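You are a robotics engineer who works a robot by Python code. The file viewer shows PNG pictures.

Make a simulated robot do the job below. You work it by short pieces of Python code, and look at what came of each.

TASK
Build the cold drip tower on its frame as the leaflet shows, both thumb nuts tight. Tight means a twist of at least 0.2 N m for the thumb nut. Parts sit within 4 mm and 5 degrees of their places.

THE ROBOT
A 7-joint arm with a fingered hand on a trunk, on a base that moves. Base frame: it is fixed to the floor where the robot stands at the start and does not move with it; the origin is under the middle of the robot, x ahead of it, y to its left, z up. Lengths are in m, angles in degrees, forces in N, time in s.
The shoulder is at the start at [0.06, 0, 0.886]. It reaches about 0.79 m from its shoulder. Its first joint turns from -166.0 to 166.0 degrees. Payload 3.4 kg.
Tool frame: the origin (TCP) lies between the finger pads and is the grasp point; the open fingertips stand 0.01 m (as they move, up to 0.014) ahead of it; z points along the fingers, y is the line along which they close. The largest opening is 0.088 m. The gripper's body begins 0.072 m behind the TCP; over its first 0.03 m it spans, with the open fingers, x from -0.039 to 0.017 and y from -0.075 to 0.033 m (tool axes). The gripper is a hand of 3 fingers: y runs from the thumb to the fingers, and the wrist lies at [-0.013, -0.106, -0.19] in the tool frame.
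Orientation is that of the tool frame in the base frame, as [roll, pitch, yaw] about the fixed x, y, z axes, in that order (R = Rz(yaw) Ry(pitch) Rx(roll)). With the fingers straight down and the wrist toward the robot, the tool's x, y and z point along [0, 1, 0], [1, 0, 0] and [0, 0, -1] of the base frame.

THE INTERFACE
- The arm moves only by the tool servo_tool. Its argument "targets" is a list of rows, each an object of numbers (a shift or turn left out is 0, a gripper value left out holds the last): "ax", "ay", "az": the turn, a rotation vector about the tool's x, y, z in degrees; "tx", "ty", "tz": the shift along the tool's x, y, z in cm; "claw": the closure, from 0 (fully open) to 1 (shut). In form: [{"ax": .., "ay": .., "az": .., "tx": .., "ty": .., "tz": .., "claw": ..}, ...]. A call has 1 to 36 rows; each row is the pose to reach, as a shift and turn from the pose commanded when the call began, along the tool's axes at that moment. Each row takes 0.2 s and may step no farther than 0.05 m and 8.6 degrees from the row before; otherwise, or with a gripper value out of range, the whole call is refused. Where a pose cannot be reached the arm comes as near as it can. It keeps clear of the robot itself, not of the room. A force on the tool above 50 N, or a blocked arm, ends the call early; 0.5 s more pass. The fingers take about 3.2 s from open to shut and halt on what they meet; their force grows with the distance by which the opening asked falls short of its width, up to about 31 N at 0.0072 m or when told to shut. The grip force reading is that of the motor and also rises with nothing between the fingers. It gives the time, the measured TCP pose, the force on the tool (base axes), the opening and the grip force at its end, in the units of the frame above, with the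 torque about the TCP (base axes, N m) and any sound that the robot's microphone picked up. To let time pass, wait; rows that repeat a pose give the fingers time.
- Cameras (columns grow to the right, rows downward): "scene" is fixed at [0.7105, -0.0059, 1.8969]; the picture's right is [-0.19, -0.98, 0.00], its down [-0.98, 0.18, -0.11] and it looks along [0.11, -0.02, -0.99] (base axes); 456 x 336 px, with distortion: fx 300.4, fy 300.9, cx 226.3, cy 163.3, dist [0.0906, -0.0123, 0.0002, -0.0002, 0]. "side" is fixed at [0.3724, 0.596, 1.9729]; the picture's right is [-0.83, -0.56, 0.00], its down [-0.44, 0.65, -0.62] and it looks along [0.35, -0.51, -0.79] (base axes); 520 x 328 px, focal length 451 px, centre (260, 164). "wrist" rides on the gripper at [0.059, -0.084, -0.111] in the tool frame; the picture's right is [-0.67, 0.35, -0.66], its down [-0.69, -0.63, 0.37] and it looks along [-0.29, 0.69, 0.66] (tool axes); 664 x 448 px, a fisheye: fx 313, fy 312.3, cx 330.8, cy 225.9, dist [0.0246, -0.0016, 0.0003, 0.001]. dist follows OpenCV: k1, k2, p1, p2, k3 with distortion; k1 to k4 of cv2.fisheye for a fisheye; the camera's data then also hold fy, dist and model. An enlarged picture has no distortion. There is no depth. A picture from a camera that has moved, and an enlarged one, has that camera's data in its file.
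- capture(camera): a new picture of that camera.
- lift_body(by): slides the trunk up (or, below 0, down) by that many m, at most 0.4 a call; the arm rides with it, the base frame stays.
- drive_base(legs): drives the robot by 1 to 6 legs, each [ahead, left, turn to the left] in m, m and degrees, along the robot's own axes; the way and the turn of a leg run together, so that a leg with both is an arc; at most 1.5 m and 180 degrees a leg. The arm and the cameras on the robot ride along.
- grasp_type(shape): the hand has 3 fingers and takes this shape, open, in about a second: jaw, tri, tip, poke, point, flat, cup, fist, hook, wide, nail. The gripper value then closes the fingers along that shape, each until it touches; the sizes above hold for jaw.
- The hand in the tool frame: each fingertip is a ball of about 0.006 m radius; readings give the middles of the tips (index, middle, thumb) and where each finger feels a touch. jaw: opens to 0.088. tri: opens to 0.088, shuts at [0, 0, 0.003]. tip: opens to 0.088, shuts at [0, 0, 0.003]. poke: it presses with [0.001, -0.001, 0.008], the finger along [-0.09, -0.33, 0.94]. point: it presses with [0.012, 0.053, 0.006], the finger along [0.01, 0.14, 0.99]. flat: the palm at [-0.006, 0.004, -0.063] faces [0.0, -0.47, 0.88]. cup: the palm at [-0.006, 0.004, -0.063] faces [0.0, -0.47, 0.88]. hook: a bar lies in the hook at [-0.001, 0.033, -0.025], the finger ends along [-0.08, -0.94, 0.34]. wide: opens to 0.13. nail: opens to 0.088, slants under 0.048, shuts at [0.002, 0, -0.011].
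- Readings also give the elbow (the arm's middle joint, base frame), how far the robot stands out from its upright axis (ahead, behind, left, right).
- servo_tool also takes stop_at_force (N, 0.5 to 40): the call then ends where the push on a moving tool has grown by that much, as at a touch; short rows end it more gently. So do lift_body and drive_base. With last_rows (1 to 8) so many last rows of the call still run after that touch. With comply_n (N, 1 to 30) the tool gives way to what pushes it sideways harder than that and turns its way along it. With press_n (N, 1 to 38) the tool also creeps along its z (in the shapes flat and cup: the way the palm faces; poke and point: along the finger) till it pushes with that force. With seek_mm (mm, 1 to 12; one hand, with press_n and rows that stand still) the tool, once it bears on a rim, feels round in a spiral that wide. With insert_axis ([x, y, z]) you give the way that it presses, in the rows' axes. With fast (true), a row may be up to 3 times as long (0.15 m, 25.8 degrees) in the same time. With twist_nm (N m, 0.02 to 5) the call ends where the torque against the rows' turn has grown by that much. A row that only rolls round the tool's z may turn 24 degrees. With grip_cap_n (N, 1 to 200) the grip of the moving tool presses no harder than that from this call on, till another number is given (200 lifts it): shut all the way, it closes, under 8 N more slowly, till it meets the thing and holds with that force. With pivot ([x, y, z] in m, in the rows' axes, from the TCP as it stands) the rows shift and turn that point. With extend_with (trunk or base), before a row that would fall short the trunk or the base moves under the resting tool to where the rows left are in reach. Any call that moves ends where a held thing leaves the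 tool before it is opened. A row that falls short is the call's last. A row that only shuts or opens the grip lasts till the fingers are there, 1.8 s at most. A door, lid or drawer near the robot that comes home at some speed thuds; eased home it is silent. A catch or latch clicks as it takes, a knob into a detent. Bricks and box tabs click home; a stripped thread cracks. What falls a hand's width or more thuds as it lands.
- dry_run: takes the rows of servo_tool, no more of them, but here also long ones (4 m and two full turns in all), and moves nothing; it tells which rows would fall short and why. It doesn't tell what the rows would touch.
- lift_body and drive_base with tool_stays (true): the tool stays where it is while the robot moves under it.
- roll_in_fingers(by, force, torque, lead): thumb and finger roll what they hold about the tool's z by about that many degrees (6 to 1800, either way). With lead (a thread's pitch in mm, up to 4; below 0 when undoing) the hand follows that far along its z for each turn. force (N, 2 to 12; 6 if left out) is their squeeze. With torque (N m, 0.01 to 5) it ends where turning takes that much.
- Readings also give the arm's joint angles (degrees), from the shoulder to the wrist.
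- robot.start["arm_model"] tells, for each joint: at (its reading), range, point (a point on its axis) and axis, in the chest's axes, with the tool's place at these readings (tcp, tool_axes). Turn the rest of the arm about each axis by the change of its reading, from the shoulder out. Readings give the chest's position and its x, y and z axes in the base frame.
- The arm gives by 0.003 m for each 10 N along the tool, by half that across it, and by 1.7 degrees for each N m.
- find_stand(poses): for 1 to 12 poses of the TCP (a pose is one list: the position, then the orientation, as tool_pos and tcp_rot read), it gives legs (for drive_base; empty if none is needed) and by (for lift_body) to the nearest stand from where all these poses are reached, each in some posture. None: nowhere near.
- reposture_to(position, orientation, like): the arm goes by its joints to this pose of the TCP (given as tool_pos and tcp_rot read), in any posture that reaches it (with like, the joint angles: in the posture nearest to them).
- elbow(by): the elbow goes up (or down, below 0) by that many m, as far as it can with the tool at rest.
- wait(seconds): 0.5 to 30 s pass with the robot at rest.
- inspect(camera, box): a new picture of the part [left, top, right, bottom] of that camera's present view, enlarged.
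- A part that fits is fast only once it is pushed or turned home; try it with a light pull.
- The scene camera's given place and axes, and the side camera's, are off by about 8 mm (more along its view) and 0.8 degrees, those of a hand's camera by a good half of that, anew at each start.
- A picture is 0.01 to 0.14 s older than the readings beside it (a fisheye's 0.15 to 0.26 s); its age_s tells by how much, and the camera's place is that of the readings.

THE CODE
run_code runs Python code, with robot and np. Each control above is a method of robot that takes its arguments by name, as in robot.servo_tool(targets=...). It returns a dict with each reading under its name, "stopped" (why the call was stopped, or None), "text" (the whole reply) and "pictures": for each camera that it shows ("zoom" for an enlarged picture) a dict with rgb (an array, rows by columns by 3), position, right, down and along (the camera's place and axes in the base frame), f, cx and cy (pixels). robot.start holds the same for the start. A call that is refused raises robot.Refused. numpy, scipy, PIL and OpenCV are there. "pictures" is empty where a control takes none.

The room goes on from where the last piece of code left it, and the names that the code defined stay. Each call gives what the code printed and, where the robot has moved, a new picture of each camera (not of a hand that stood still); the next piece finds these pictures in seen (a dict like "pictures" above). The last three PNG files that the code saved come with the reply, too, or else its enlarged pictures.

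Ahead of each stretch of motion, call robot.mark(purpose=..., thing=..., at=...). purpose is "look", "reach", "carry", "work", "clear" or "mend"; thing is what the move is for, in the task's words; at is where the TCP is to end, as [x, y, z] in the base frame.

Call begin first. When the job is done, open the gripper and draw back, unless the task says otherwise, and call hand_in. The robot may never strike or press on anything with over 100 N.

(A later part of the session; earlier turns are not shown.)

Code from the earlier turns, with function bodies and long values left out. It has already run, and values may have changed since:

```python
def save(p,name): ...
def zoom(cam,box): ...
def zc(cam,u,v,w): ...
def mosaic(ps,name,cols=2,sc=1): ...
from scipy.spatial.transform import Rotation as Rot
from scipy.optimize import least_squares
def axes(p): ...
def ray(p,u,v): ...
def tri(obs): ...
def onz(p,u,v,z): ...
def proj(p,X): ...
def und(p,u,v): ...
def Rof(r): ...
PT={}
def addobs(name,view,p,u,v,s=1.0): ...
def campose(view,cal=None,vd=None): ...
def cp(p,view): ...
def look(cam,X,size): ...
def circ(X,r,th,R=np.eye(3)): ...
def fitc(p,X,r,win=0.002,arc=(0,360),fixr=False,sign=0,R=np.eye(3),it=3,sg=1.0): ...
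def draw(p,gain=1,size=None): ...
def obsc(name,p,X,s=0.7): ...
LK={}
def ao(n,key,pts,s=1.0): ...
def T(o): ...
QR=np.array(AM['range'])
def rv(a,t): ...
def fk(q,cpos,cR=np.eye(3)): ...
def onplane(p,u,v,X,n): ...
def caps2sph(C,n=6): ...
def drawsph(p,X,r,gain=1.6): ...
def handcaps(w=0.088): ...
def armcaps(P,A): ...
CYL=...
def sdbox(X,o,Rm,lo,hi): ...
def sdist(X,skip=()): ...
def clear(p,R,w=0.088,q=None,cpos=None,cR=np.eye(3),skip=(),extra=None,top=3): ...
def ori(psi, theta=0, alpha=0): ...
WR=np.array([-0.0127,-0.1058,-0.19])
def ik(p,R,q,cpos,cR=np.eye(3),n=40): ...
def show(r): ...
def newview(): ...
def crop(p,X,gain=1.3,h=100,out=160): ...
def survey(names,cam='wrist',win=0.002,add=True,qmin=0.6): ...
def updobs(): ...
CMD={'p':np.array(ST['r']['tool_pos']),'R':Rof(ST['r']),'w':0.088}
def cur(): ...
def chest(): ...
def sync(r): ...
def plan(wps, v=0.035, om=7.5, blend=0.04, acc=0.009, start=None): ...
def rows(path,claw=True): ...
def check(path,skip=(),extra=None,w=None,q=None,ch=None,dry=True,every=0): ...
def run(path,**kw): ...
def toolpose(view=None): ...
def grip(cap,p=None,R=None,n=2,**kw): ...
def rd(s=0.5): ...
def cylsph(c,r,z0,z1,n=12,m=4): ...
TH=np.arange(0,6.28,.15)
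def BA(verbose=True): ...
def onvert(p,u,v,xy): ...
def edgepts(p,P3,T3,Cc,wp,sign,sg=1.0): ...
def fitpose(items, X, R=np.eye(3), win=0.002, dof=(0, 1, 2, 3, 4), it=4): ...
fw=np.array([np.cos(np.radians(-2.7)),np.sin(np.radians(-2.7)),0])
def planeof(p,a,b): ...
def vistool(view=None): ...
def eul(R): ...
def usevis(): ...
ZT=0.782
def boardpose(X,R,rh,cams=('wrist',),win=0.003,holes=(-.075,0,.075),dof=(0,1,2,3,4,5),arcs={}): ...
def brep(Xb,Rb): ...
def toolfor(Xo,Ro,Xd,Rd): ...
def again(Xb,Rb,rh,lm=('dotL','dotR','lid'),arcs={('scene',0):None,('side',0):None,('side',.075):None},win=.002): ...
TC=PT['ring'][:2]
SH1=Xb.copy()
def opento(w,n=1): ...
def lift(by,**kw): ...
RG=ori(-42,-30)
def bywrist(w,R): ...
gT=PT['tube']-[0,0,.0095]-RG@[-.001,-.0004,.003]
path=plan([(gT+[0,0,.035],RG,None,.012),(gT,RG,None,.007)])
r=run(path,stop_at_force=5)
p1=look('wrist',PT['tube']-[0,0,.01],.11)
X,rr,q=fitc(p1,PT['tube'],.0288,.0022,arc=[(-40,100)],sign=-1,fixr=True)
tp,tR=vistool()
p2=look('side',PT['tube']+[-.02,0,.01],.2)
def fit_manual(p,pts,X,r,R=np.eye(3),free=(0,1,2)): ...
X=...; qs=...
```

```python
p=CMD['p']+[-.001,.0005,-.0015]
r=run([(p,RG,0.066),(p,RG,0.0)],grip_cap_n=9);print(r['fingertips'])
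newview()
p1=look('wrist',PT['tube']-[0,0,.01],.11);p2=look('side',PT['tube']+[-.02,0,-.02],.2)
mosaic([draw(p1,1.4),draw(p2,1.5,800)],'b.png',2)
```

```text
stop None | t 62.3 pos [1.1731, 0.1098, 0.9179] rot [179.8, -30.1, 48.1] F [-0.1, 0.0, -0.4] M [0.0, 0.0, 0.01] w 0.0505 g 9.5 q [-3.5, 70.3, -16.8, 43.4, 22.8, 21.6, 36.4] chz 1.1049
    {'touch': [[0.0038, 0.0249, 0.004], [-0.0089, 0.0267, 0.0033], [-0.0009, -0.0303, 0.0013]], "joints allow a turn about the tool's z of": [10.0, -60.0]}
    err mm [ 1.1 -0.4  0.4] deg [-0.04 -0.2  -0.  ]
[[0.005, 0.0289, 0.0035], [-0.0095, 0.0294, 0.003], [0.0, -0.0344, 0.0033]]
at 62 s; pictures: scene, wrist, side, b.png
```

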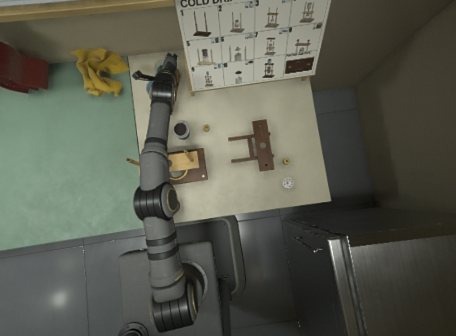

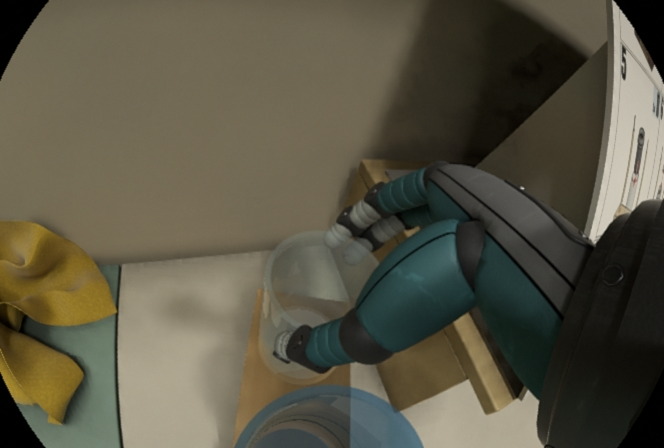

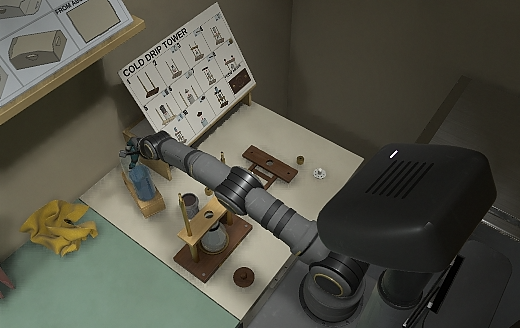

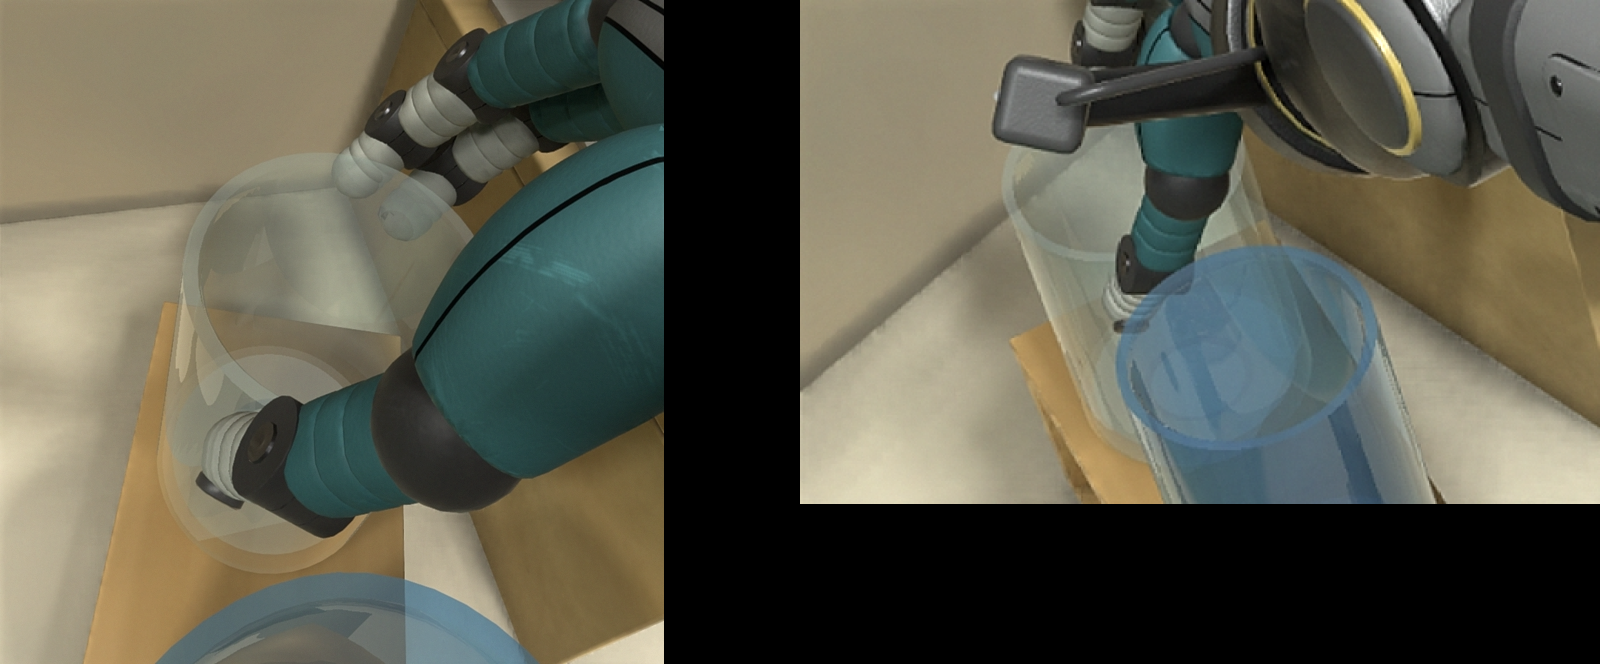

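```python
CYL.pop('tube')
tp,tR=vistool();OX=np.array([0.0042,-0.002,-0.0062]);OR=RG.T
th_=np.arange(12)*np.pi/6
Xo=np.vstack([circ([0,0,z],.029,th_) for z in (0,-.03,-.06,-.087)]+[circ([0,0,z],.012,th_) for z in (-.1,-.122)]);heldT=(OX+Xo@OR.T,np.zeros(len(Xo)))
for psi in range(-100,-29,10):
    R=ori(psi,-30);p=np.r_[SH1[:2],SH1[2]+.087]-R@OX;print(psi,clear(p,R,.066),(p+R@WR).round(3))
```

```text
-100 [(8.3, 'postL', 'cam'), (21.8, 'postR', 'i1'), (66.0, 'shelf1', 'm1')] [0.758 0.263 1.186]
-90 [(9.1, 'postL', 'cam'), (17.6, 'postR', 'm2'), (66.0, 'shelf1', 'm1')] [0.739 0.246 1.186]
-80 [(10.7, 'postR', 'm2'), (14.4, 'postL', 'cam'), (66.0, 'shelf1', 'm1')] [0.722 0.226 1.186]
-70 [(5.9, 'postR', 'm2'), (23.2, 'postL', 'cam'), (66.0, 'shelf1', 'm1')] [0.709 0.203 1.186]
-60 [(7.2, 'postR', 'm2'), (33.8, 'postL', 'cam'), (66.0, 'shelf1', 'm1')] [0.701 0.179 1.186]
-50 [(9.8, 'postR', 'm3'), (40.2, 'postL', 't1'), (66.0, 'shelf1', 'm1')] [0.697 0.153 1.186]
-40 [(10.1, 'postR', 'm3'), (46.5, 'postL', 't1'), (66.1, 'shelf1', 'm1')] [0.697 0.127 1.186]
-30 [(4.7, 'postR', 'palm2'), (53.0, 'postL', 't1'), (66.3, 'shelf1', 'm1')] [0.702 0.102 1.186]
at 62 s; pictures: none, as the robot has not moved
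```

```python
RP=ori(-45,-30);endT=np.r_[SH1[:2],SH1[2]+.087]-RP@OX
robot.mark(purpose='carry',thing='glass tube',at=[float(x) for x in endT])
p=CMD['p']
r=run(plan([(p+[0,0,.045],None,None,.006)]),stop_at_force=6)
if not r['stopped'] and r['width']>.045:
    p=CMD['p']
    path=plan([(p+[-.004,.002,.07],RG,None,.02),(p+[-.022,.004,.135],RG,None,.02),([1.0,.135,1.17],RG,None,.03),([*endT[:2],1.20],RP,None,.03)],blend=.03,acc=.006)
    check(path,extra=heldT,w=.05,every=3)
```

```text
stop None | t 64.7 pos [1.1719, 0.1109, 0.9622] rot [179.8, -30.0, 48.1] F [0.5, -0.2, -1.8] M [0.0, 0.0, 0.06] w 0.0504 g 9.3 q [-4.2, 65.0, -17.8, 45.0, 22.1, 25.6, 37.0] chz 1.1049
    {'touch': [[0.004, 0.0247, 0.0035], [-0.0087, 0.0259, 0.003], [-0.0011, -0.0299, 0.0018]], "joints allow a turn about the tool's z of": [20.0, -60.0]}
    err mm [-0.7  0.9 -0.5] deg [-0.1  -0.03 -0.  ]
    0 [1.172 0.111 0.965] [ -4.  64. -18.  45.  22.  26.  37.]
    3 [1.17  0.112 1.006] [ -5.  61. -19.  45.  21.  30.  38.]
    6 [1.16  0.113 1.063] [ -6.  54. -21.  46.  20.  36.  39.]
    9 [1.124 0.118 1.11 ] [ -9.  41. -22.  59.  19.  36.  38.]
    12 [1.048 0.128 1.147] [-18.  21. -26.  84.  13.  32.  39.]
    15 [0.967 0.136 1.176] [-29.   0. -31. 102.  -6.  32.  52.]
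    18 [0.894 0.139 1.191] [-29. -18. -25. 115. -24.  37.  67.]
    21 [0.854 0.14  1.199] [-26. -27. -20. 121. -28.  42.  71.]
rows 24 ikerr 0.0 qend [-25. -29. -19. 122. -29.  42.  71.] [(13.2, 'leaf', 'palm2', 0), (17.8, 'blue', 'held', 4), (34.8, 'postR', 'fore1', 0), (39.8, 'postL', 'held', 22), (48.2, 'stand', 'held', 0)]
dry: every row is in reach
at 65 s; pictures: scene, wrist, side
```

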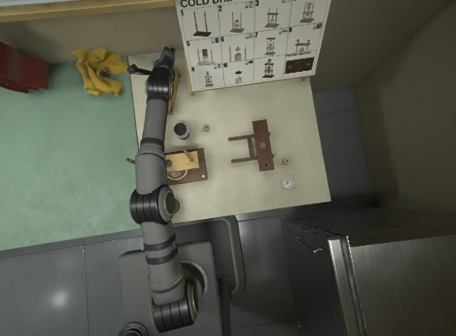

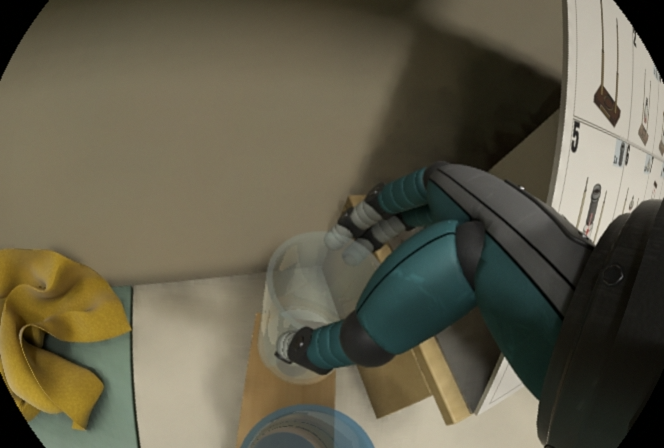

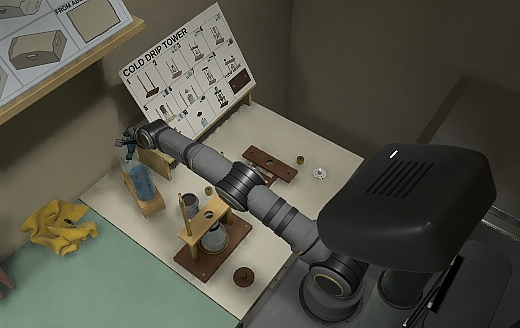

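```python
r=run(path)
newview();tp,tR=vistool();X0=tp+tR@OX;R0_=tR@OR
ps=[look(cam,X0-[0,0,.05],sz) for cam,sz in [('wrist',.13),('side',.22),('scene',.16)]]
for p in ps: p['ov']=[circ(X0+R0_@[0,0,z],rr,TH,R0_) for z,rr in [(0,.0285),(-.087,.0285)]]
mosaic([draw(p,1.4,760) for p in ps[:2]],'b.png',2)
```

```text
stop None | t 70.0 pos [0.8448, 0.1425, 1.2006] rot [179.8, -30.2, 45.5] F [0.0, -0.3, -0.5] M [0.01, 0.0, 0.02] w 0.0504 g 8.9 q [-24.3, -28.8, -18.6, 122.2, -27.3, 41.8, 69.8] chz 1.1053
    {'touch': [[0.0039, 0.0246, 0.0027], [-0.0094, 0.0255, 0.0036], [-0.0004, -0.0301, 0.0025]], "joints allow a turn about the tool's z of": [140.0, -230.0]}
    err mm [-1.3  2.2  0.6] deg [ 0.02 -0.26  0.4 ]
at 70 s; pictures: scene, wrist, side, b.png
```

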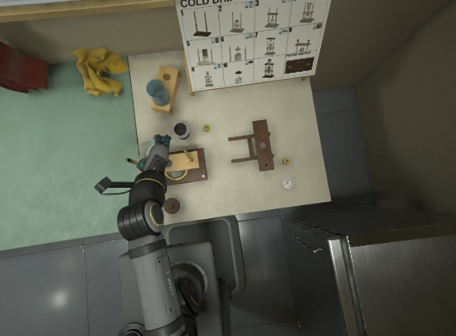

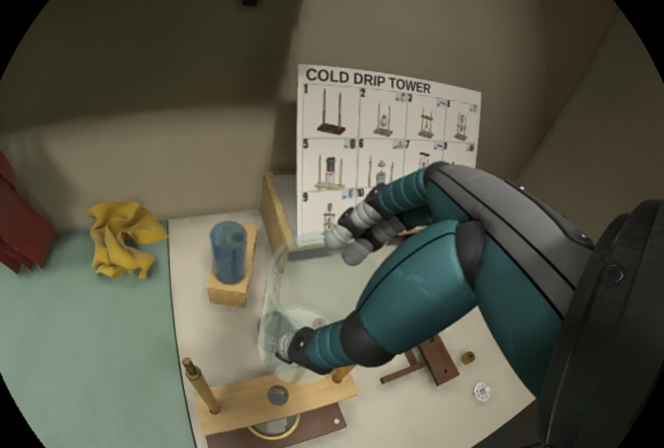

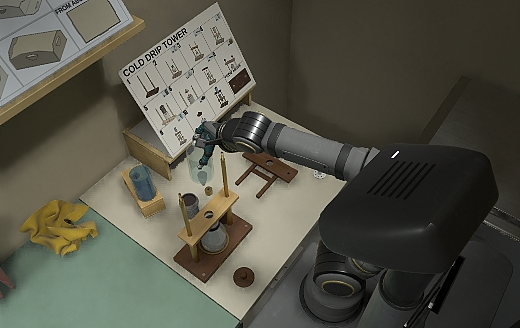

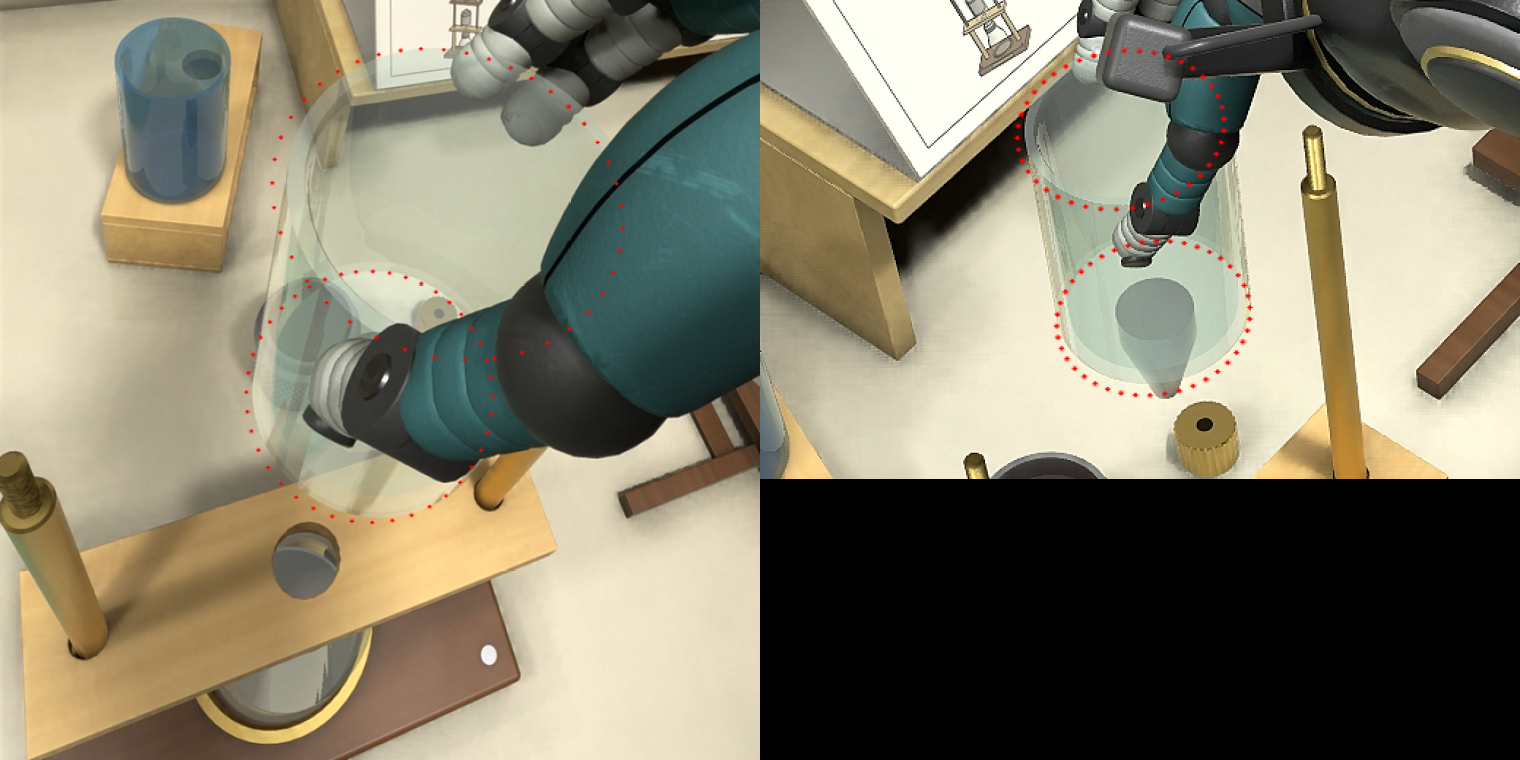

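```python
print([clear(tp-[0,0,z],tR,.05,extra=heldT,top=2) for z in (.08,.125,.165)])
r=lift(-.128)
newview();survey(['blue','bask','nutA','nutB','db_near','dotR'],win=.003);BA(False);usevis()
tp,tR=vistool();X0=tp+tR@OX+[0,-.0015,0];R0_=tR@OR
ps=[look(cam,X0-[0,0,z],sz) for cam,sz,z in [('wrist',.11,.035),('side',.17,.06),('scene',.14,.06)]]
X,R,qs=fitpose([(ps[0],0,.0285,[(-40,60),(100,150)],0),(ps[0],-.085,.0285,[(100,220)],0),(ps[1],0,.0285,[(20,130)],0),(ps[1],-.085,.0285,[(60,210)],0),(ps[1],-.085,.0115,[(0,360)],0)],X0,R0_,.0015);print(X,R[:,2],X-.085*R[:,2],qs,SH1)
for p in ps: p['ov'].append(circ(SH1,.0125,TH[::2]))
mosaic([draw(p,1.3,760) for p in ps],'b.png',2)
```

```text
[[(20.6, 'postR', 'm2'), (39.2, 'postL', 'held')], [(11.3, 'postR', 'm3'), (13.0, 'shelf1', 'held')], [(-5.0, 'shelf1', 'held'), (4.9, 'car2', 'held')]]
stop None | t 72.2 pos [0.8461, 0.1408, 1.0729] rot [179.9, -30.1, 45.1] F [-1.1, 0.1, -0.8] M [0.03, 0.02, -0.01] w 0.0494 g 9.2 q [-24.9, -28.8, -18.9, 122.1, -28.2, 42.1, 70.9] chz 0.9772
    {'touch': [[0.0037, 0.0254, 0.0028], [-0.0093, 0.0252, 0.0044], [-0.0009, -0.0303, 0.0021]]}
blue [0.2 0.8] 29.49 0.9  | bask [0.5 0.7] 25.52 0.88  | nutA [0.4 0.3] 3.35 1.0  | nutB [0.1 0.6] 4.47 0.69 REJ | db_near [ 0.4 -0.3] 3.84 1.0  | dotR [0.3 0.2] 4.06 1.0  | 
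rms 0.38 bad []
vis tool [0.8459 0.14   1.0725] [179.77 -30.22  44.89]
[0.8435 0.1406 1.0812] [-0.0126 -0.016   0.9998] [0.8446 0.1419 0.9962] [0.79, 0.73, 0.46, 0.16, 0.92] [0.845  0.1421 0.9479]
Traceback (most recent call last):
  File "code50", line 8, in <module>
    for p in ps: p['ov'].append(circ(SH1,.0125,TH[::2]))
                 ~^^^^^^
KeyError: 'ov'
at 72 s; pictures: scene, wrist, side, 356_zoom.png, 357_zoom.png, 358_zoom.png
```

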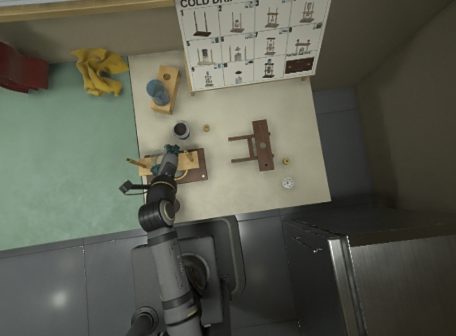

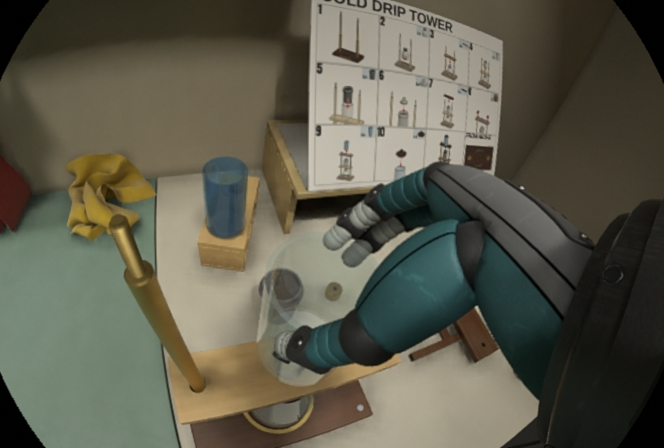

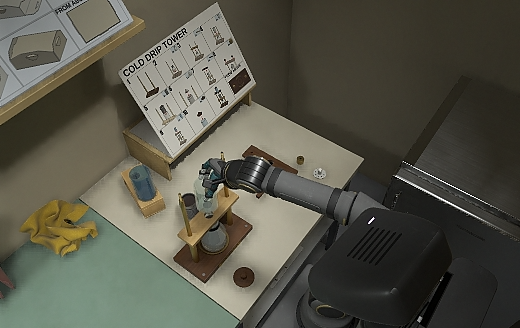

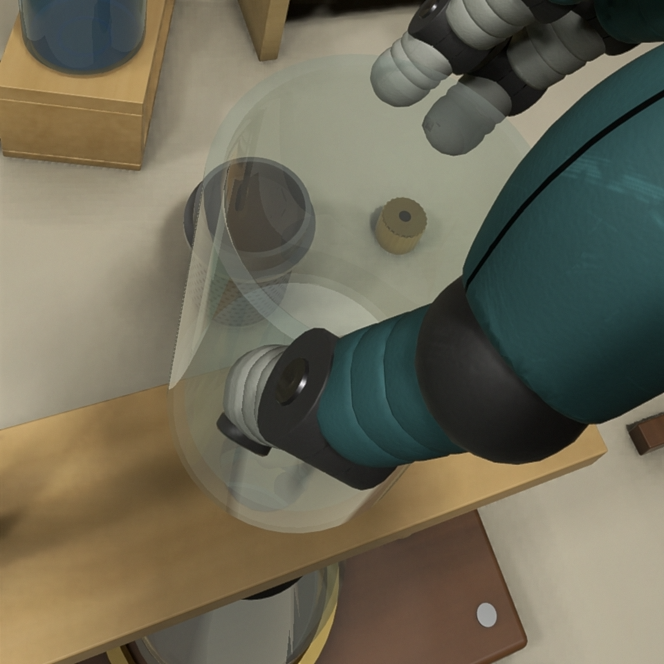

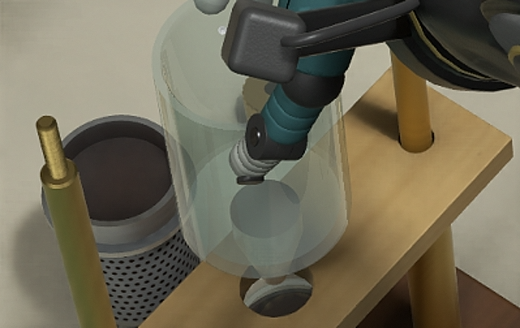

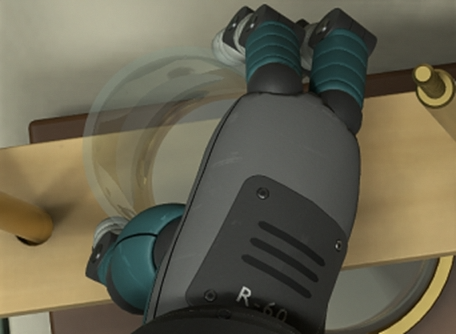

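```python
def upright(R): 
    z=R[:,2];a=np.cross(z,[0,0,1]);return Rot.from_rotvec(a/np.linalg.norm(a)*np.arcsin(np.linalg.norm(a))).as_matrix()@R
Xf=X-.085*R[:,2]
p1_,R1_=toolfor(Xf,R,[.8453,.142,.985],upright(R))
path=plan([(p1_,R1_,None,.005),(p1_-[0,0,.03],R1_,None,.005),(p1_-[0,0,.044],R1_,None,.0025)],blend=.002)
r=run(path,stop_at_force=4.5)
newview();survey(['blue','bask','nutA','db_near','dotR'],win=.003);BA(False);usevis()
X0=np.r_[SH1[:2],r['tool_pos'][2]+.0085]
ps=[look(cam,X0-[0,0,z],sz) for cam,sz,z in [('wrist',.11,.035),('side',.17,.05)]]
X,R,qs=fitpose([(ps[0],0,.0285,[(-40,60),(100,150)],0),(ps[0],-.085,.0285,[(100,220)],0),(ps[1],0,.0285,[(20,130)],0),(ps[1],-.085,.0285,[(60,210)],0),(ps[1],-.085,.0115,[(0,360)],0)],X0,np.eye(3),.0015);print(X,R[:,2],X-.085*R[:,2],qs,SH1)
mosaic([draw(p,1.3,760) for p in ps],'b.png',2)
```

```text
stop stopped in row 15: the force on the tool changed by as much as was asked; the commanded pose now lies on the row's line, as far along as the tool got | t 75.7 pos [0.8469, 0.1403, 1.0234] rot [-179.9, -29.0, 45.0] F [-0.4, -0.3, 0.4] M [-0.01, 0.0, 0.01] w 0.0509 g 8.6 q [-22.0, -26.7, -17.7, 129.4, -30.7, 34.2, 74.2] chz 0.9772
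    {'touch': [[0.0047, 0.025, 0.0032], [-0.0084, 0.0251, 0.0043], [-0.0013, -0.031, 0.0023]], "joints allow a turn about the tool's z of": [150.0, -250.0], 'stopped in row 15': "the force on the tool changed by as much as was asked; the commanded pose now lies on the row's line, as far along as the tool got"}
    err mm [-0.7 -0.9  6.1] deg [0.26 0.34 0.27]
blue [-4.4  1. ] 29.22 0.93  | bask [-1.4  0.4] 24.11 0.43 REJ | nutA [-2.6  1.2] 3.32 1.0  | db_near [2.1 0.3] 4.22 0.33 REJ | dotR [-1.9  0.8] 4.05 1.0  | 
rms 0.37 bad []
vis tool [0.847  0.141  1.0233] [179.75 -29.15  45.01]
[0.8444 0.1417 1.0327] [-0.004   0.0036  1.    ] [0.8448 0.1413 0.9477] [0.74, 0.87, 0.43, 0.29, 0.74] [0.845  0.1421 0.9479]
at 76 s; pictures: scene, wrist, side, b.png
```

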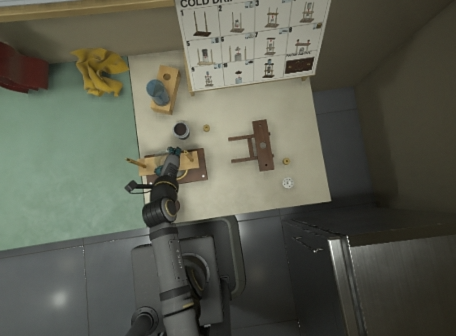

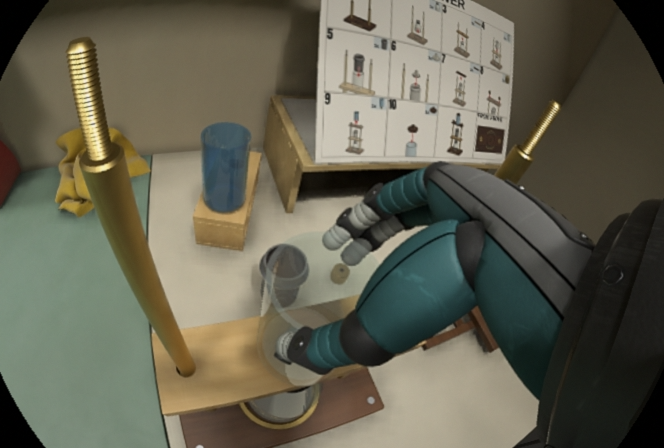

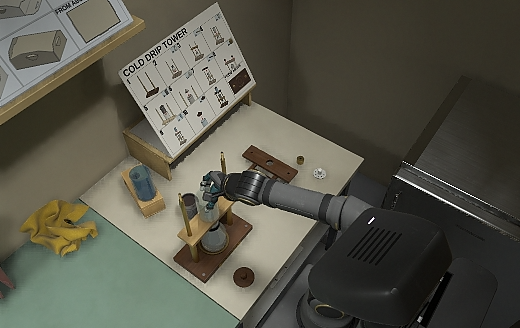

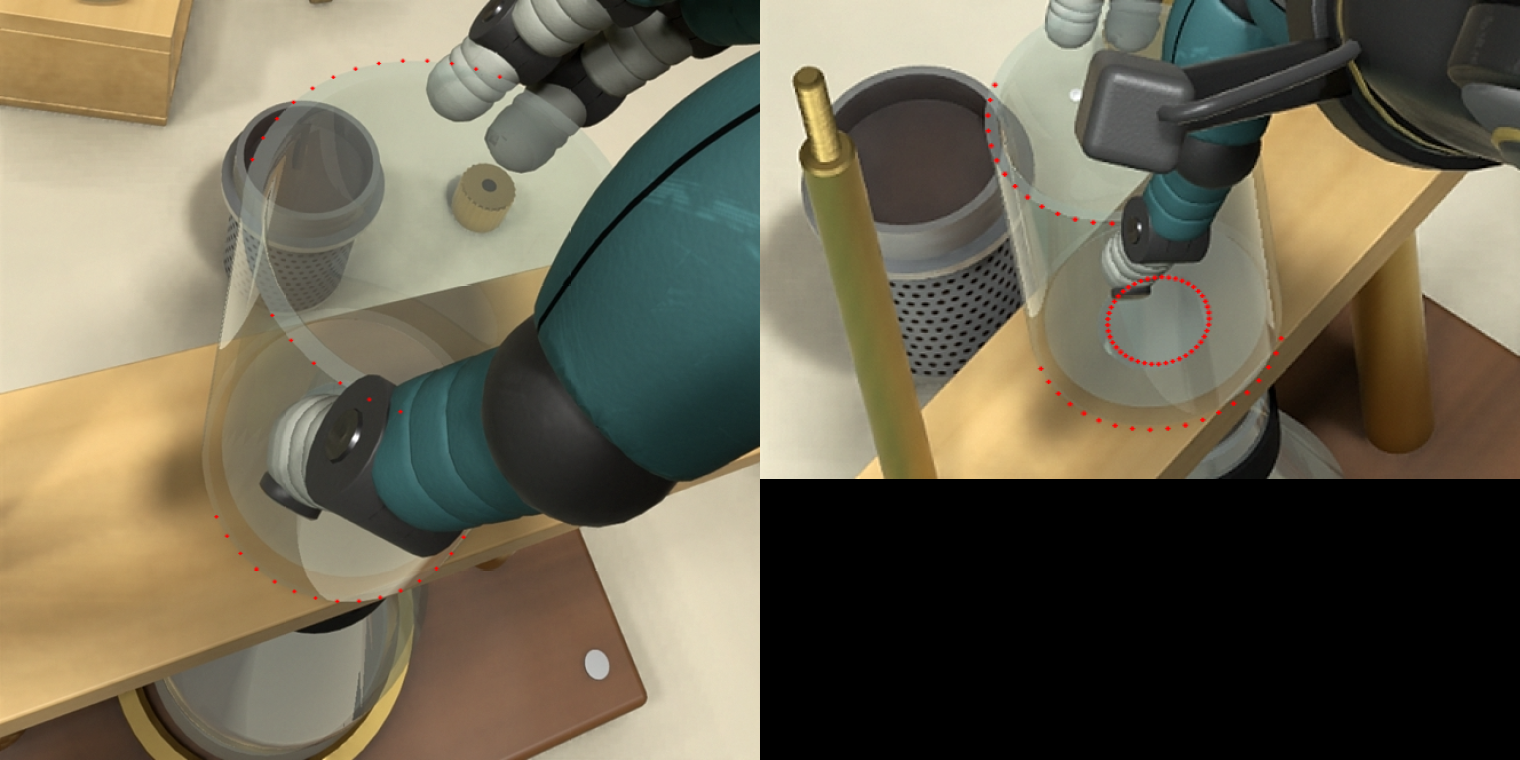

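```python
TUBE=X.copy();CYL['tube2']=(X[:2],.0286,.948,X[2])
pk=[cp(LK['bask',c],v) for c,v in [('scene','scene'),('side','side'),('wrist','w0')]]
print(PT['bask'])
for z in (.009,.011,.013):
    X,R,qs=fitpose([(pk[0],0,.0299,[(110,300)],0),(pk[1],0,.0299,[(150,280)],0)],PT['bask']-[0,0,z],dof=(0,1,2),win=.001);print(X-PT['bask'],qs)
print(fitc(pk[0],[*PT['bask'][:2],ZT+.002],.0245,.002,arc=(170,270)))
RK=ori(80);gK=PT['bask']-[0,0,.005]-RK@[-.0012,-.001,.003]
path=plan([(CMD['p']+[0,.003,.03],None,None,.012),([.845,.15,1.11],ori(-25,-12),None,.03),([.87,.14,1.17],ori(10),None)],start=(CMD['p'],CMD['R'],.068))
q=check(path,dry=False,every=3)
lf=np.cross([0,0,1],fw);ch=(chest()[0]-.18*lf-.008*fw,chest()[1])
pth2=plan([([.95,.03,1.02],ori(55),None),(gK+[0,0,.06],RK,None),(gK,RK,None)],start=(path[-1][0]-.18*lf-.008*fw,path[-1][1],.068))
check(pth2,q=q,ch=ch,dry=False,every=3,skip=('bask',))
```

```text
[0.9702 0.095  0.8558]
[ 0.0006  0.0002 -0.0126] [0.67, 0.73]
[ 0.0006  0.0001 -0.0136] [0.71, 0.42]
[ 0.0009  0.0002 -0.0155] [0.75, 0.61]
(array([0.9708, 0.0951, 0.784 ]), np.float64(0.024390020513763273), np.float64(1.0))
    0 [0.847 0.141 1.028] [-22. -27. -17. 129. -31.  35.  75.]
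    3 [0.847 0.145 1.058] [-24. -27. -18. 123. -29.  41.  70.]
    6 [0.846 0.148 1.095] [-33. -24. -24. 110. -24.  54.  48.]
    9 [0.854 0.146 1.133] [-42. -18. -33.  96. -16.  61.  21.]
    12 [0.866 0.142 1.161] [-49. -12. -45.  83.  -4.  67.  -4.]
    15 [0.87 0.14 1.17] [-51.  -8. -50.  78.   2.  71. -14.]
rows 16 ikerr 0.0 qend [-51.  -8. -50.  78.   2.  71. -14.] [(0.3, 'tube2', 't2', 0), (12.0, 'postR', 'm3', 0), (39.8, 'postL', 't1', 2), (66.5, 'shelf1', 'm1', 0), (86.8, 'postR2', 'm1', 0)]
    0 [ 0.856 -0.038  1.167] [-51.  -7. -50.  79.   3.  70. -15.]
    3 [ 0.887 -0.016  1.119] [-51.   3. -59.  81.  25.  67. -39.]
    6 [0.935 0.019 1.044] [-34.  24. -52.  76.  54.  75. -71.]
    9 [0.961 0.068 0.959] [-27.  39. -42.  69.  63.  80. -91.]
    12 [0.969 0.096 0.882] [ -25.   49.  -37.   65.   66.   79. -102.]
    15 [0.969 0.096 0.854] [ -24.   51.  -36.   67.   67.   76. -104.]
rows 16 ikerr 0.0 qend [ -24.   51.  -36.   67.   67.   76. -104.] [(-1.9, 'postR', 'fore1', 15), (22.3, 'shelf1', 'cam', 15), (48.1, 'postR2', 'cam', 15), (64.3, 'table', 't1', 15), (65.7, 'tube2', 'fore1', 15)]
at 76 s; pictures: none, as the robot has not moved
```

```python
def ikq3(p,R,q3,ch,q=None):
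    q=np.array([10,40,q3,70,30,70,-90.] if q is None else q,float);q[2]=q3;idx=[0,1,3,4,5,6]
    def f(x):
        qq=q.copy();qq[idx]=x;t,Rt,_,_=fk(qq,*ch);return np.r_[t-p,Rot.from_matrix(R@Rt.T).as_rotvec()*.3]
    so=least_squares(f,q[idx],bounds=(QR[idx,0],QR[idx,1]));q[idx]=so.x;return q,np.linalg.norm(so.fun)
def checkj(qa,qb,ch,w=.068,**kw):
    worst={};ps_=[]
    for s in np.linspace(0,1,21):
        qq=np.array(qa)*(1-s)+np.array(qb)*s;t,Rt,_,_=fk(qq,*ch);ps_.append(t.round(2).tolist())
        for c,n,part in clear(t,Rt,w,qq,*ch,top=20,**kw):
            if c<worst.get(n,(1e9,))[0]: worst[n]=(c,n,part,round(float(s),2))
    print('   joint path',ps_[::5],sorted(worst.values())[:3])
RK=ori(75);gK=PT['bask']+[.0005,0,-.0055]-RK@[-.0012,-.001,.003]
preK=np.array([.955,.04,.98])
for q3 in (0,15,30):
    qg,e=ikq3(preK,ori(65),q3,ch);print(q3,qg.round(0),e)
    checkj(q,qg,ch)
    q2=check(plan([(gK+[0,0,.05],RK,None),(gK,RK,None)],start=(preK,ori(65),.068)),q=qg,ch=ch,dry=False,skip=('bask',))
    check(plan([(gK+[0,0,.05],RK,None),([.95,.06,1.1],ori(50),None),([.88,.13,1.2],ori(10),None),([*TC,1.04],ori(0),None)],start=(gK,RK,.05)),q=q2,ch=ch,dry=False,skip=('bask','tube2'))
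```

```text
0 [  2.  29.   0.  70.  37.  70. -79.] 4.917891412367771e-09
   joint path [[0.85, -0.04, 1.17], [0.88, -0.0, 1.14], [0.91, 0.02, 1.09], [0.93, 0.04, 1.03], [0.96, 0.04, 0.98]] [(28.6, 'postR', 'cam', 0.75), (79.8, 'shelf1', 't1', 0.95), (89.7, 'tube2', 'i2', 0.75)]
rows 9 ikerr 0.0 qend [ -1.  44.   4.  71.  38.  60. -92.] [(14.6, 'shelf1', 'cam', 8), (31.0, 'postR', 'fore1', 5), (40.1, 'postR2', 'cam', 8), (63.8, 'table', 't1', 8), (66.2, 'blue', 'm2', 5)]
rows 22 ikerr 0.0 qend [-34.  -5.  -4. 103. -22.  50.  37.] [(15.9, 'postR', 'cam', 6), (17.5, 'shelf1', 'cam', 0), (42.5, 'postR2', 'cam', 0), (49.7, 'postL', 'palm1', 21), (67.2, 'blue', 'm2', 0)]
15 [ 12.  30.  15.  70.  29.  68. -76.] 4.006874541496674e-11
   joint path [[0.85, -0.04, 1.17], [0.88, 0.0, 1.14], [0.91, 0.03, 1.08], [0.93, 0.04, 1.02], [0.95, 0.04, 0.98]] [(21.4, 'postR', 'cam', 0.75), (78.8, 'shelf1', 't1', 0.95), (89.3, 'tube2', 'i2', 0.75)]
rows 9 ikerr 0.0 qend [  7.  45.  18.  71.  27.  57. -87.] [(14.6, 'shelf1', 'cam', 8), (33.1, 'postR', 'cam', 5), (40.1, 'postR2', 'cam', 8), (63.8, 'table', 't1', 8), (66.2, 'blue', 'm2', 5)]
rows 22 ikerr 0.0 qend [-19.  -5.  10. 103. -20.  50.  36.] [(15.9, 'postR', 'cam', 6), (17.5, 'shelf1', 'cam', 0), (42.5, 'postR2', 'cam', 0), (49.7, 'postL', 'palm1', 21), (67.2, 'blue', 'm2', 0)]
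30 [ 22.  32.  30.  70.  20.  66. -71.] 1.0112199643154662e-13
   joint path [[0.85, -0.04, 1.17], [0.88, 0.0, 1.14], [0.91, 0.03, 1.07], [0.94, 0.04, 1.01], [0.95, 0.04, 0.98]] [(11.9, 'postR', 'cam', 0.7), (76.0, 'shelf1', 't1', 0.9), (88.0, 'tube2', 'i3', 0.7)]
rows 9 ikerr 0.0 qend [ 15.  47.  31.  71.  16.  55. -81.] [(14.6, 'shelf1', 'cam', 8), (33.1, 'postR', 'cam', 5), (40.1, 'postR2', 'cam', 8), (63.8, 'table', 't1', 8), (66.2, 'blue', 'm2', 5)]
rows 22 ikerr 0.0 qend [ -5.  -6.  24. 103. -18.  50.  34.] [(15.9, 'postR', 'cam', 6), (17.5, 'shelf1', 'cam', 0), (42.5, 'postR2', 'cam', 0), (49.7, 'postL', 'palm1', 21), (67.2, 'blue', 'm2', 0)]
at 76 s; pictures: none, as the robot has not moved
```

```python
robot.mark(purpose='clear',thing='glass tube',at=[0.86,0.155,1.175])
r=opento(.069)
path=plan([(CMD['p']+[0,.001,.03],None,None,.012),([.85,.155,1.11],ori(-40,-27),None,.03),([.865,.155,1.175],ori(-28,-18),None)])
q=check(path,dry=False)
r=run(path)
robot.mark(purpose='reach',thing='coffee basket',at=[float(x) for x in gK])
if not r['stopped']:
    r=sync(robot.drive_base(legs=[[-0.008,-0.18,0]]));print(r['chest position'],r['robot x, y, heading'],r['stands out'])
    preK=np.array([.955,-.01,1.06]);qg,e=ikq3(preK,ori(60),10,chest());print(qg.round(0),e);checkj(r['joint angles'],qg,chest())
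```

```text
stop None | t 77.5 pos [0.8484, 0.1404, 1.0238] rot [-179.9, -29.0, 45.0] F [-0.6, -0.2, 0.2] M [0.0, 0.03, 0.0] w 0.0698 g 0.1 q [-21.9, -26.6, -17.6, 129.5, -30.8, 34.0, 74.4] chz 0.9773
    {'mean force': [-0.11, 0.07, -0.08], "joints allow a turn about the tool's z of": [150.0, -250.0]}
rows 11 ikerr 0.0 qend [-37. -15. -29.  88. -15.  65.  40.] [(0.3, 'tube2', 't2', 0), (11.7, 'postR', 'm3', 0), (32.4, 'postL', 't1', 6), (66.3, 'shelf1', 'm1', 0), (86.4, 'postR2', 'm1', 0)]
stop None | t 80.1 pos [0.8668, 0.1557, 1.175] rot [-180.0, -17.6, 62.3] F [-0.2, -0.4, 0.5] M [0.0, -0.03, 0.01] w 0.0698 g 0.1 q [-34.5, -13.7, -27.1, 86.9, -13.2, 65.6, 38.1] chz 0.9773
    {"joints allow a turn about the tool's z of": [70.0, -130.0]}
    err mm [1.8 0.7 0. ] deg [-0.35  0.19  0.3 ]
stop None | t 81.7 pos [0.851, -0.0183, 1.175] rot [-179.8, -17.6, 62.2] F [0.2, 0.3, 0.3] M [-0.03, -0.01, 0.0] w 0.0698 g 0.0 q [-34.5, -13.7, -27.1, 86.9, -13.3, 65.6, 38.1] chz 0.9768
[0.3931, -0.0143, 0.9768] [0.3925, -0.015, -2.8] [0.507, 0.26, 0.259, 0.255]
[ 14.  31.  10.  53.  29.  82. -69.] 2.9797744635702272e-12
   joint path [[0.85, -0.02, 1.17], [0.87, 0.0, 1.15], [0.89, 0.01, 1.12], [0.92, 0.01, 1.09], [0.95, -0.01, 1.06]] [(46.2, 'postR', 't1', 0.35), (122.1, 'tube2', 'i1', 0.7), (143.7, 'shelf1', 'i1', 0.9)]
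at 82 s; pictures: scene, wrist, side
```

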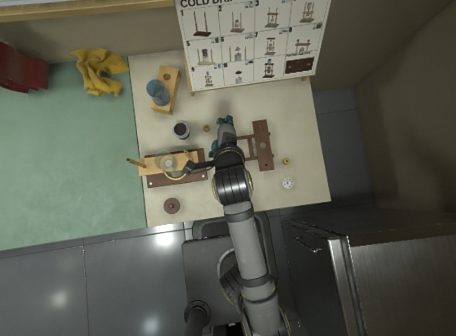

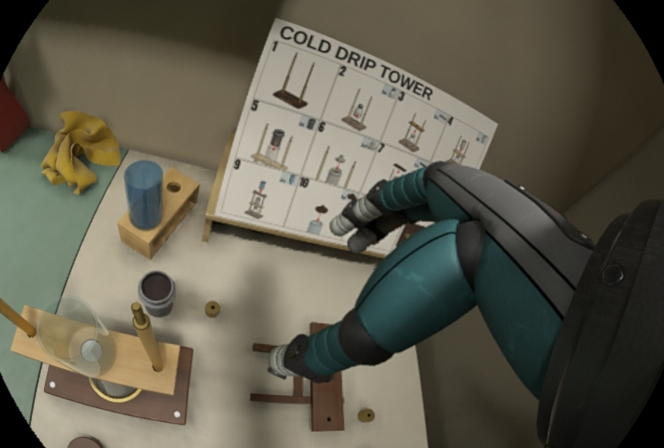

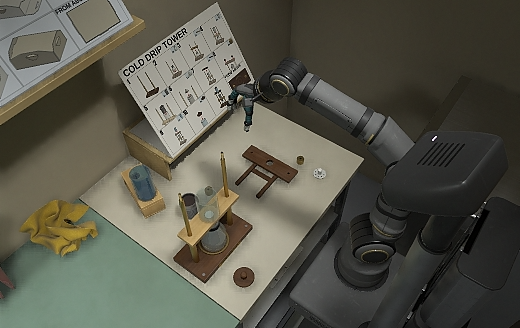

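```python
newview();survey(['blue','bask','nutA','nutB','db_near','dotR','dotL'],win=.003);BA(['bask'])
ps=[look(cam,TUBE,sz) for cam,sz in [('wrist',.09),('side',.12),('scene',.1)]]
X,R,qs=fitpose([(p,0,.0285,(0,360),0) for p in ps],TUBE+[.0005,0,0],dof=(0,1,2),win=.0012);print(X,qs);TUBE=X
print(fitc(ps[2],X,.0255,.001)[1:],fitc(ps[0],X,.0255,.001)[1:])
mosaic([draw(p,1.3,500) for p in ps],'b.png',3)
def repo(p,R,like):
    return sync(robot.reposture_to(position=[float(x) for x in p],orientation=[float(x) for x in Rot.from_matrix(R).as_euler('xyz',degrees=True)],like=[float(x) for x in like]))
r=repo(preK,ori(60),qg)
gK=PT['bask']+[.0004,0,-.0055]-RK@[-.0012,-.001,.003]
path=plan([(gK+[0,-.015,.10],RK,.066,.03),(gK+[0,0,.028],RK,.064,.02)]);check(path,dry=False)
r=run(path)
newview();survey(['blue','nutA','filt'][:2],win=.003)
p1=look('wrist',PT['bask'],.1);X,rr,q=fitc(p1,PT['bask'],.0257,.002);print(X-PT['bask'],rr,q);mosaic([draw(p1,1.5)],'a.png',1)
```

```text
blue [-0.6  2.1] 28.13 0.5 REJ | bask [-0.3  0.6] 24.25 0.47 REJ | nutA [-1.2  1.4] 3.33 1.0  | nutB [-1.   0.8] 3.31 1.0  | db_near [-1.1  1. ] 3.94 1.0  | dotR [-1.   1.5] 4.06 1.0  | dotL [-1.   1.3] 4.01 1.0  | 
rms 0.38 bad []
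wrist [ 0.7 -0.   1.8] [ 0.15 -0.3   0.08] view [0.46 0.36 0.59 0.11 0.07 0.03]
bask [0.9702 0.095  0.8559] [0.5 0.3 0.8]
[0.8447 0.1419 1.0334] [0.11, 0.91, 0.92]
(np.float64(0.02566545938136749), np.float64(0.73)) (np.float64(0.025511309473071786), np.float64(0.76))
stop None | t 84.3 pos [0.9565, -0.0095, 1.0595] rot [180.0, 0.1, 149.6] F [0.0, 0.1, -0.4] M [-0.02, -0.01, 0.01] w 0.0698 g 0.0 q [14.3, 30.7, 9.9, 53.8, 29.3, 82.0, -69.2] chz 0.9771
rows 12 ikerr 0.0 qend [  6.  42.  15.  69.  29.  61. -86.] [(16.7, 'bask', 't1', 11), (33.0, 'postR', 'cam', 11), (36.6, 'shelf1', 'cam', 11), (59.0, 'postR2', 'cam', 11), (66.5, 'blue', 'm2', 9)]
stop None | t 87.1 pos [0.9674, 0.0985, 0.8814] rot [180.0, -0.1, 165.3] F [0.8, -0.6, 0.2] M [0.0, 0.02, 0.05] w 0.0632 g 0.0 q [6.3, 41.9, 15.9, 70.1, 28.4, 60.7, -85.6] chz 0.9767
    {"joints allow a turn about the tool's z of": [170.0, -30.0]}
    err mm [-2.3  2.2 -0. ] deg [0.03 0.1  0.3 ]
blue [3.9 4.1] 29.94 0.32 REJ | nutA out

[ 0.0001 -0.0005  0.    ] 0.025361082873700758 0.76
at 87 s; pictures: scene, wrist, side, b.png, a.png
```

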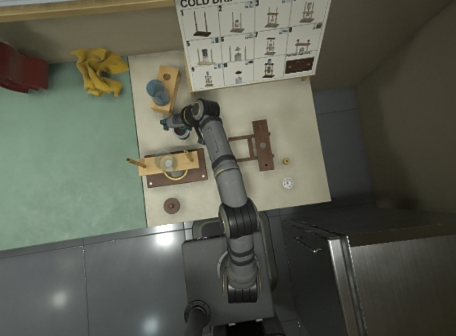

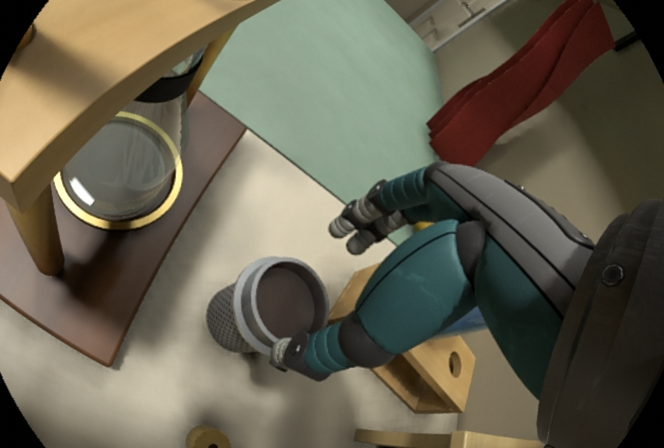

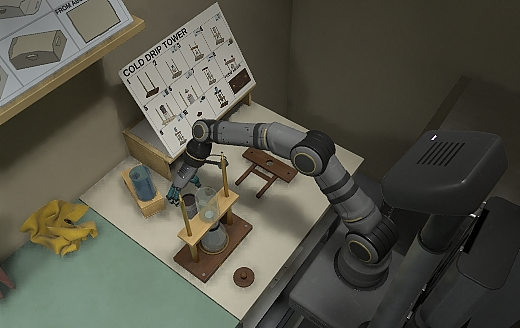

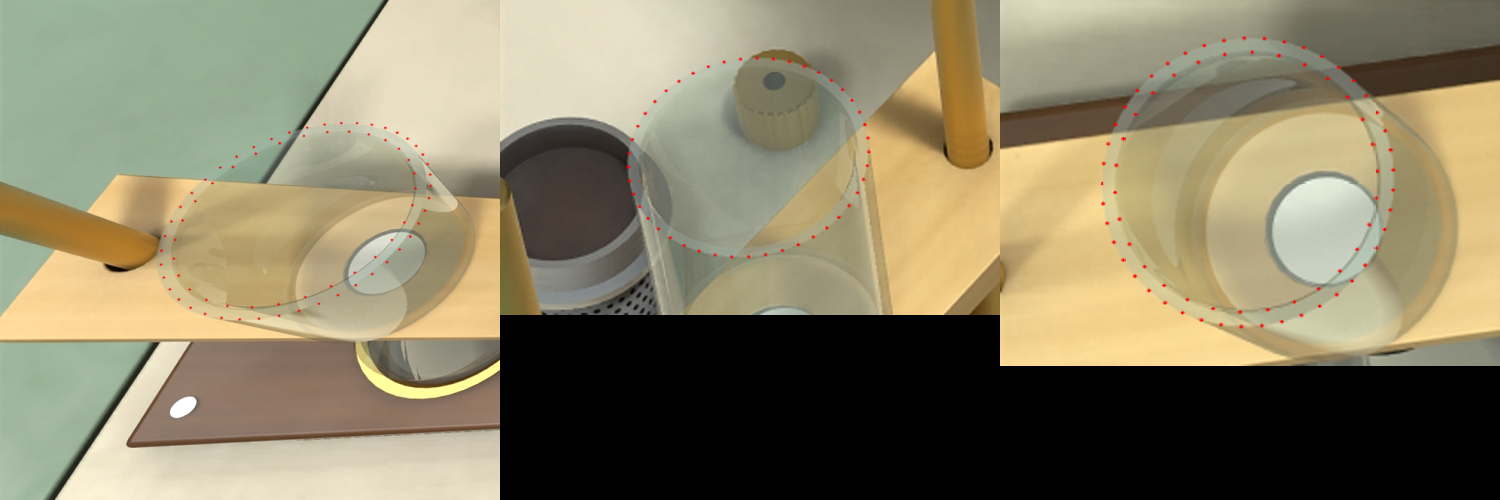

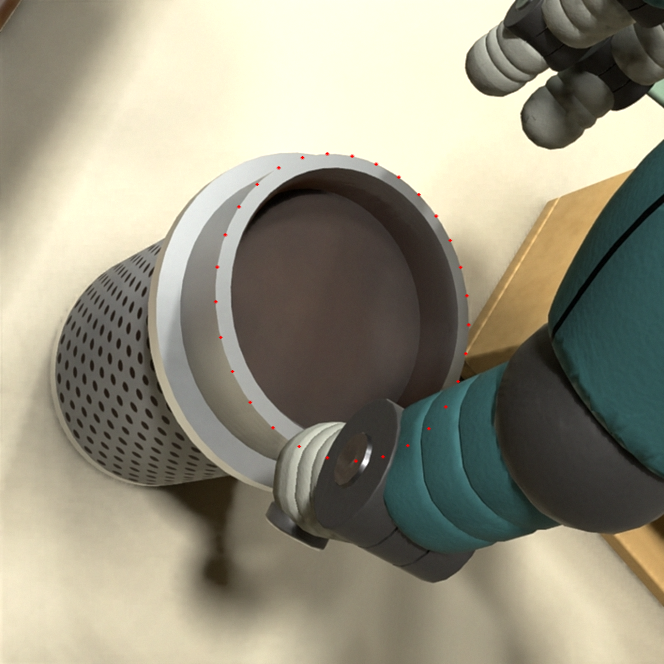

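```python
print('inner',fitc(p1,X,.0228,.001)[1:]);print('coffee',fitpose([(p1,0,.0228,[(-20,100)],0)],X-[0,0,.010],dof=(2,),win=.0015)[::2],X)
usevis();XK=X.copy()
gK=XK+[0,0,-.0058]-RK@[-.0012,-.001,.003]
r=run(plan([(gK+[0,0,.016],RK,None,.01),(gK,RK,None,.007)]))
newview();tp,tR=vistool();p1=look('wrist',XK,.1);X,rr,q=fitc(p1,XK,.0254,.002);print(X-XK,rr,q,'in tool',tR.T@(X-tp))
d=X+[0,0,-.0058]-RK@[-.0012,-.001,.003]-tp;print(d)
if np.linalg.norm(d)<.004:
    r=run([(CMD['p']+d,RK,0.06),(CMD['p']+d,RK,0.0)],grip_cap_n=9);print(r['fingertips'])
    newview();tp,tR=vistool();p1=look('wrist',XK,.1);X,rr,q=fitc(p1,XK,.0254,.002);print(X-XK,rr,q,'in tool',tR.T@(X-tp))
mosaic([draw(p1,1.5)],'a.png',1)
```

```text
inner (np.float64(0.02280421770826582), np.float64(0.84))
coffee (array([0.9703, 0.0945, 0.8447]), [0.87]) [0.9703 0.0945 0.8559]
vis tool [0.9691 0.0969 0.8825] [-179.93    0.05  165.25]
stop None | t 88.5 pos [0.9686, 0.0946, 0.8536] rot [180.0, -0.1, 165.3] F [-0.3, -0.7, 0.4] M [0.01, 0.0, 0.01] w 0.0632 g 0.2 q [6.9, 44.1, 16.2, 71.8, 28.8, 57.6, -88.1] chz 0.9767
    {"joints allow a turn about the tool's z of": [170.0, -30.0]}
    err mm [-0.8 -1.1  0.5] deg [0.03 0.1  0.3 ]
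[-0.0001  0.0006  0.    ] 0.023755582439496454 0.4 in tool [-0.0015 -0.0005 -0.0029]
[0.0004 0.0004 0.0001]
stop None | t 90.2 pos [0.9676, 0.0962, 0.8537] rot [179.9, 0.0, 165.1] F [1.1, -0.1, 0.7] M [0.03, -0.05, -0.01] w 0.0448 g 9.1 q [7.0, 44.2, 16.3, 71.9, 29.1, 57.3, -88.1] chz 0.9767
    {'touch': [[0.0036, 0.0264, 0.0031], [-0.0085, 0.025, 0.0026], [0.0007, -0.0254, 0.0025]], "joints allow a turn about the tool's z of": [170.0, -30.0]}
    err mm [-1.8  0.6  0.3] deg [ 0.1  -0.03  0.1 ]
[[0.0048, 0.0304, 0.0029], [-0.0084, 0.0295, 0.0031], [-0.0006, -0.0282, 0.0021]]
[0.0012 0.0009 0.    ] 0.025062730314088295 0.42 in tool [-0.0011  0.0002 -0.0019]
at 90 s; pictures: scene, wrist, side, a.png
```

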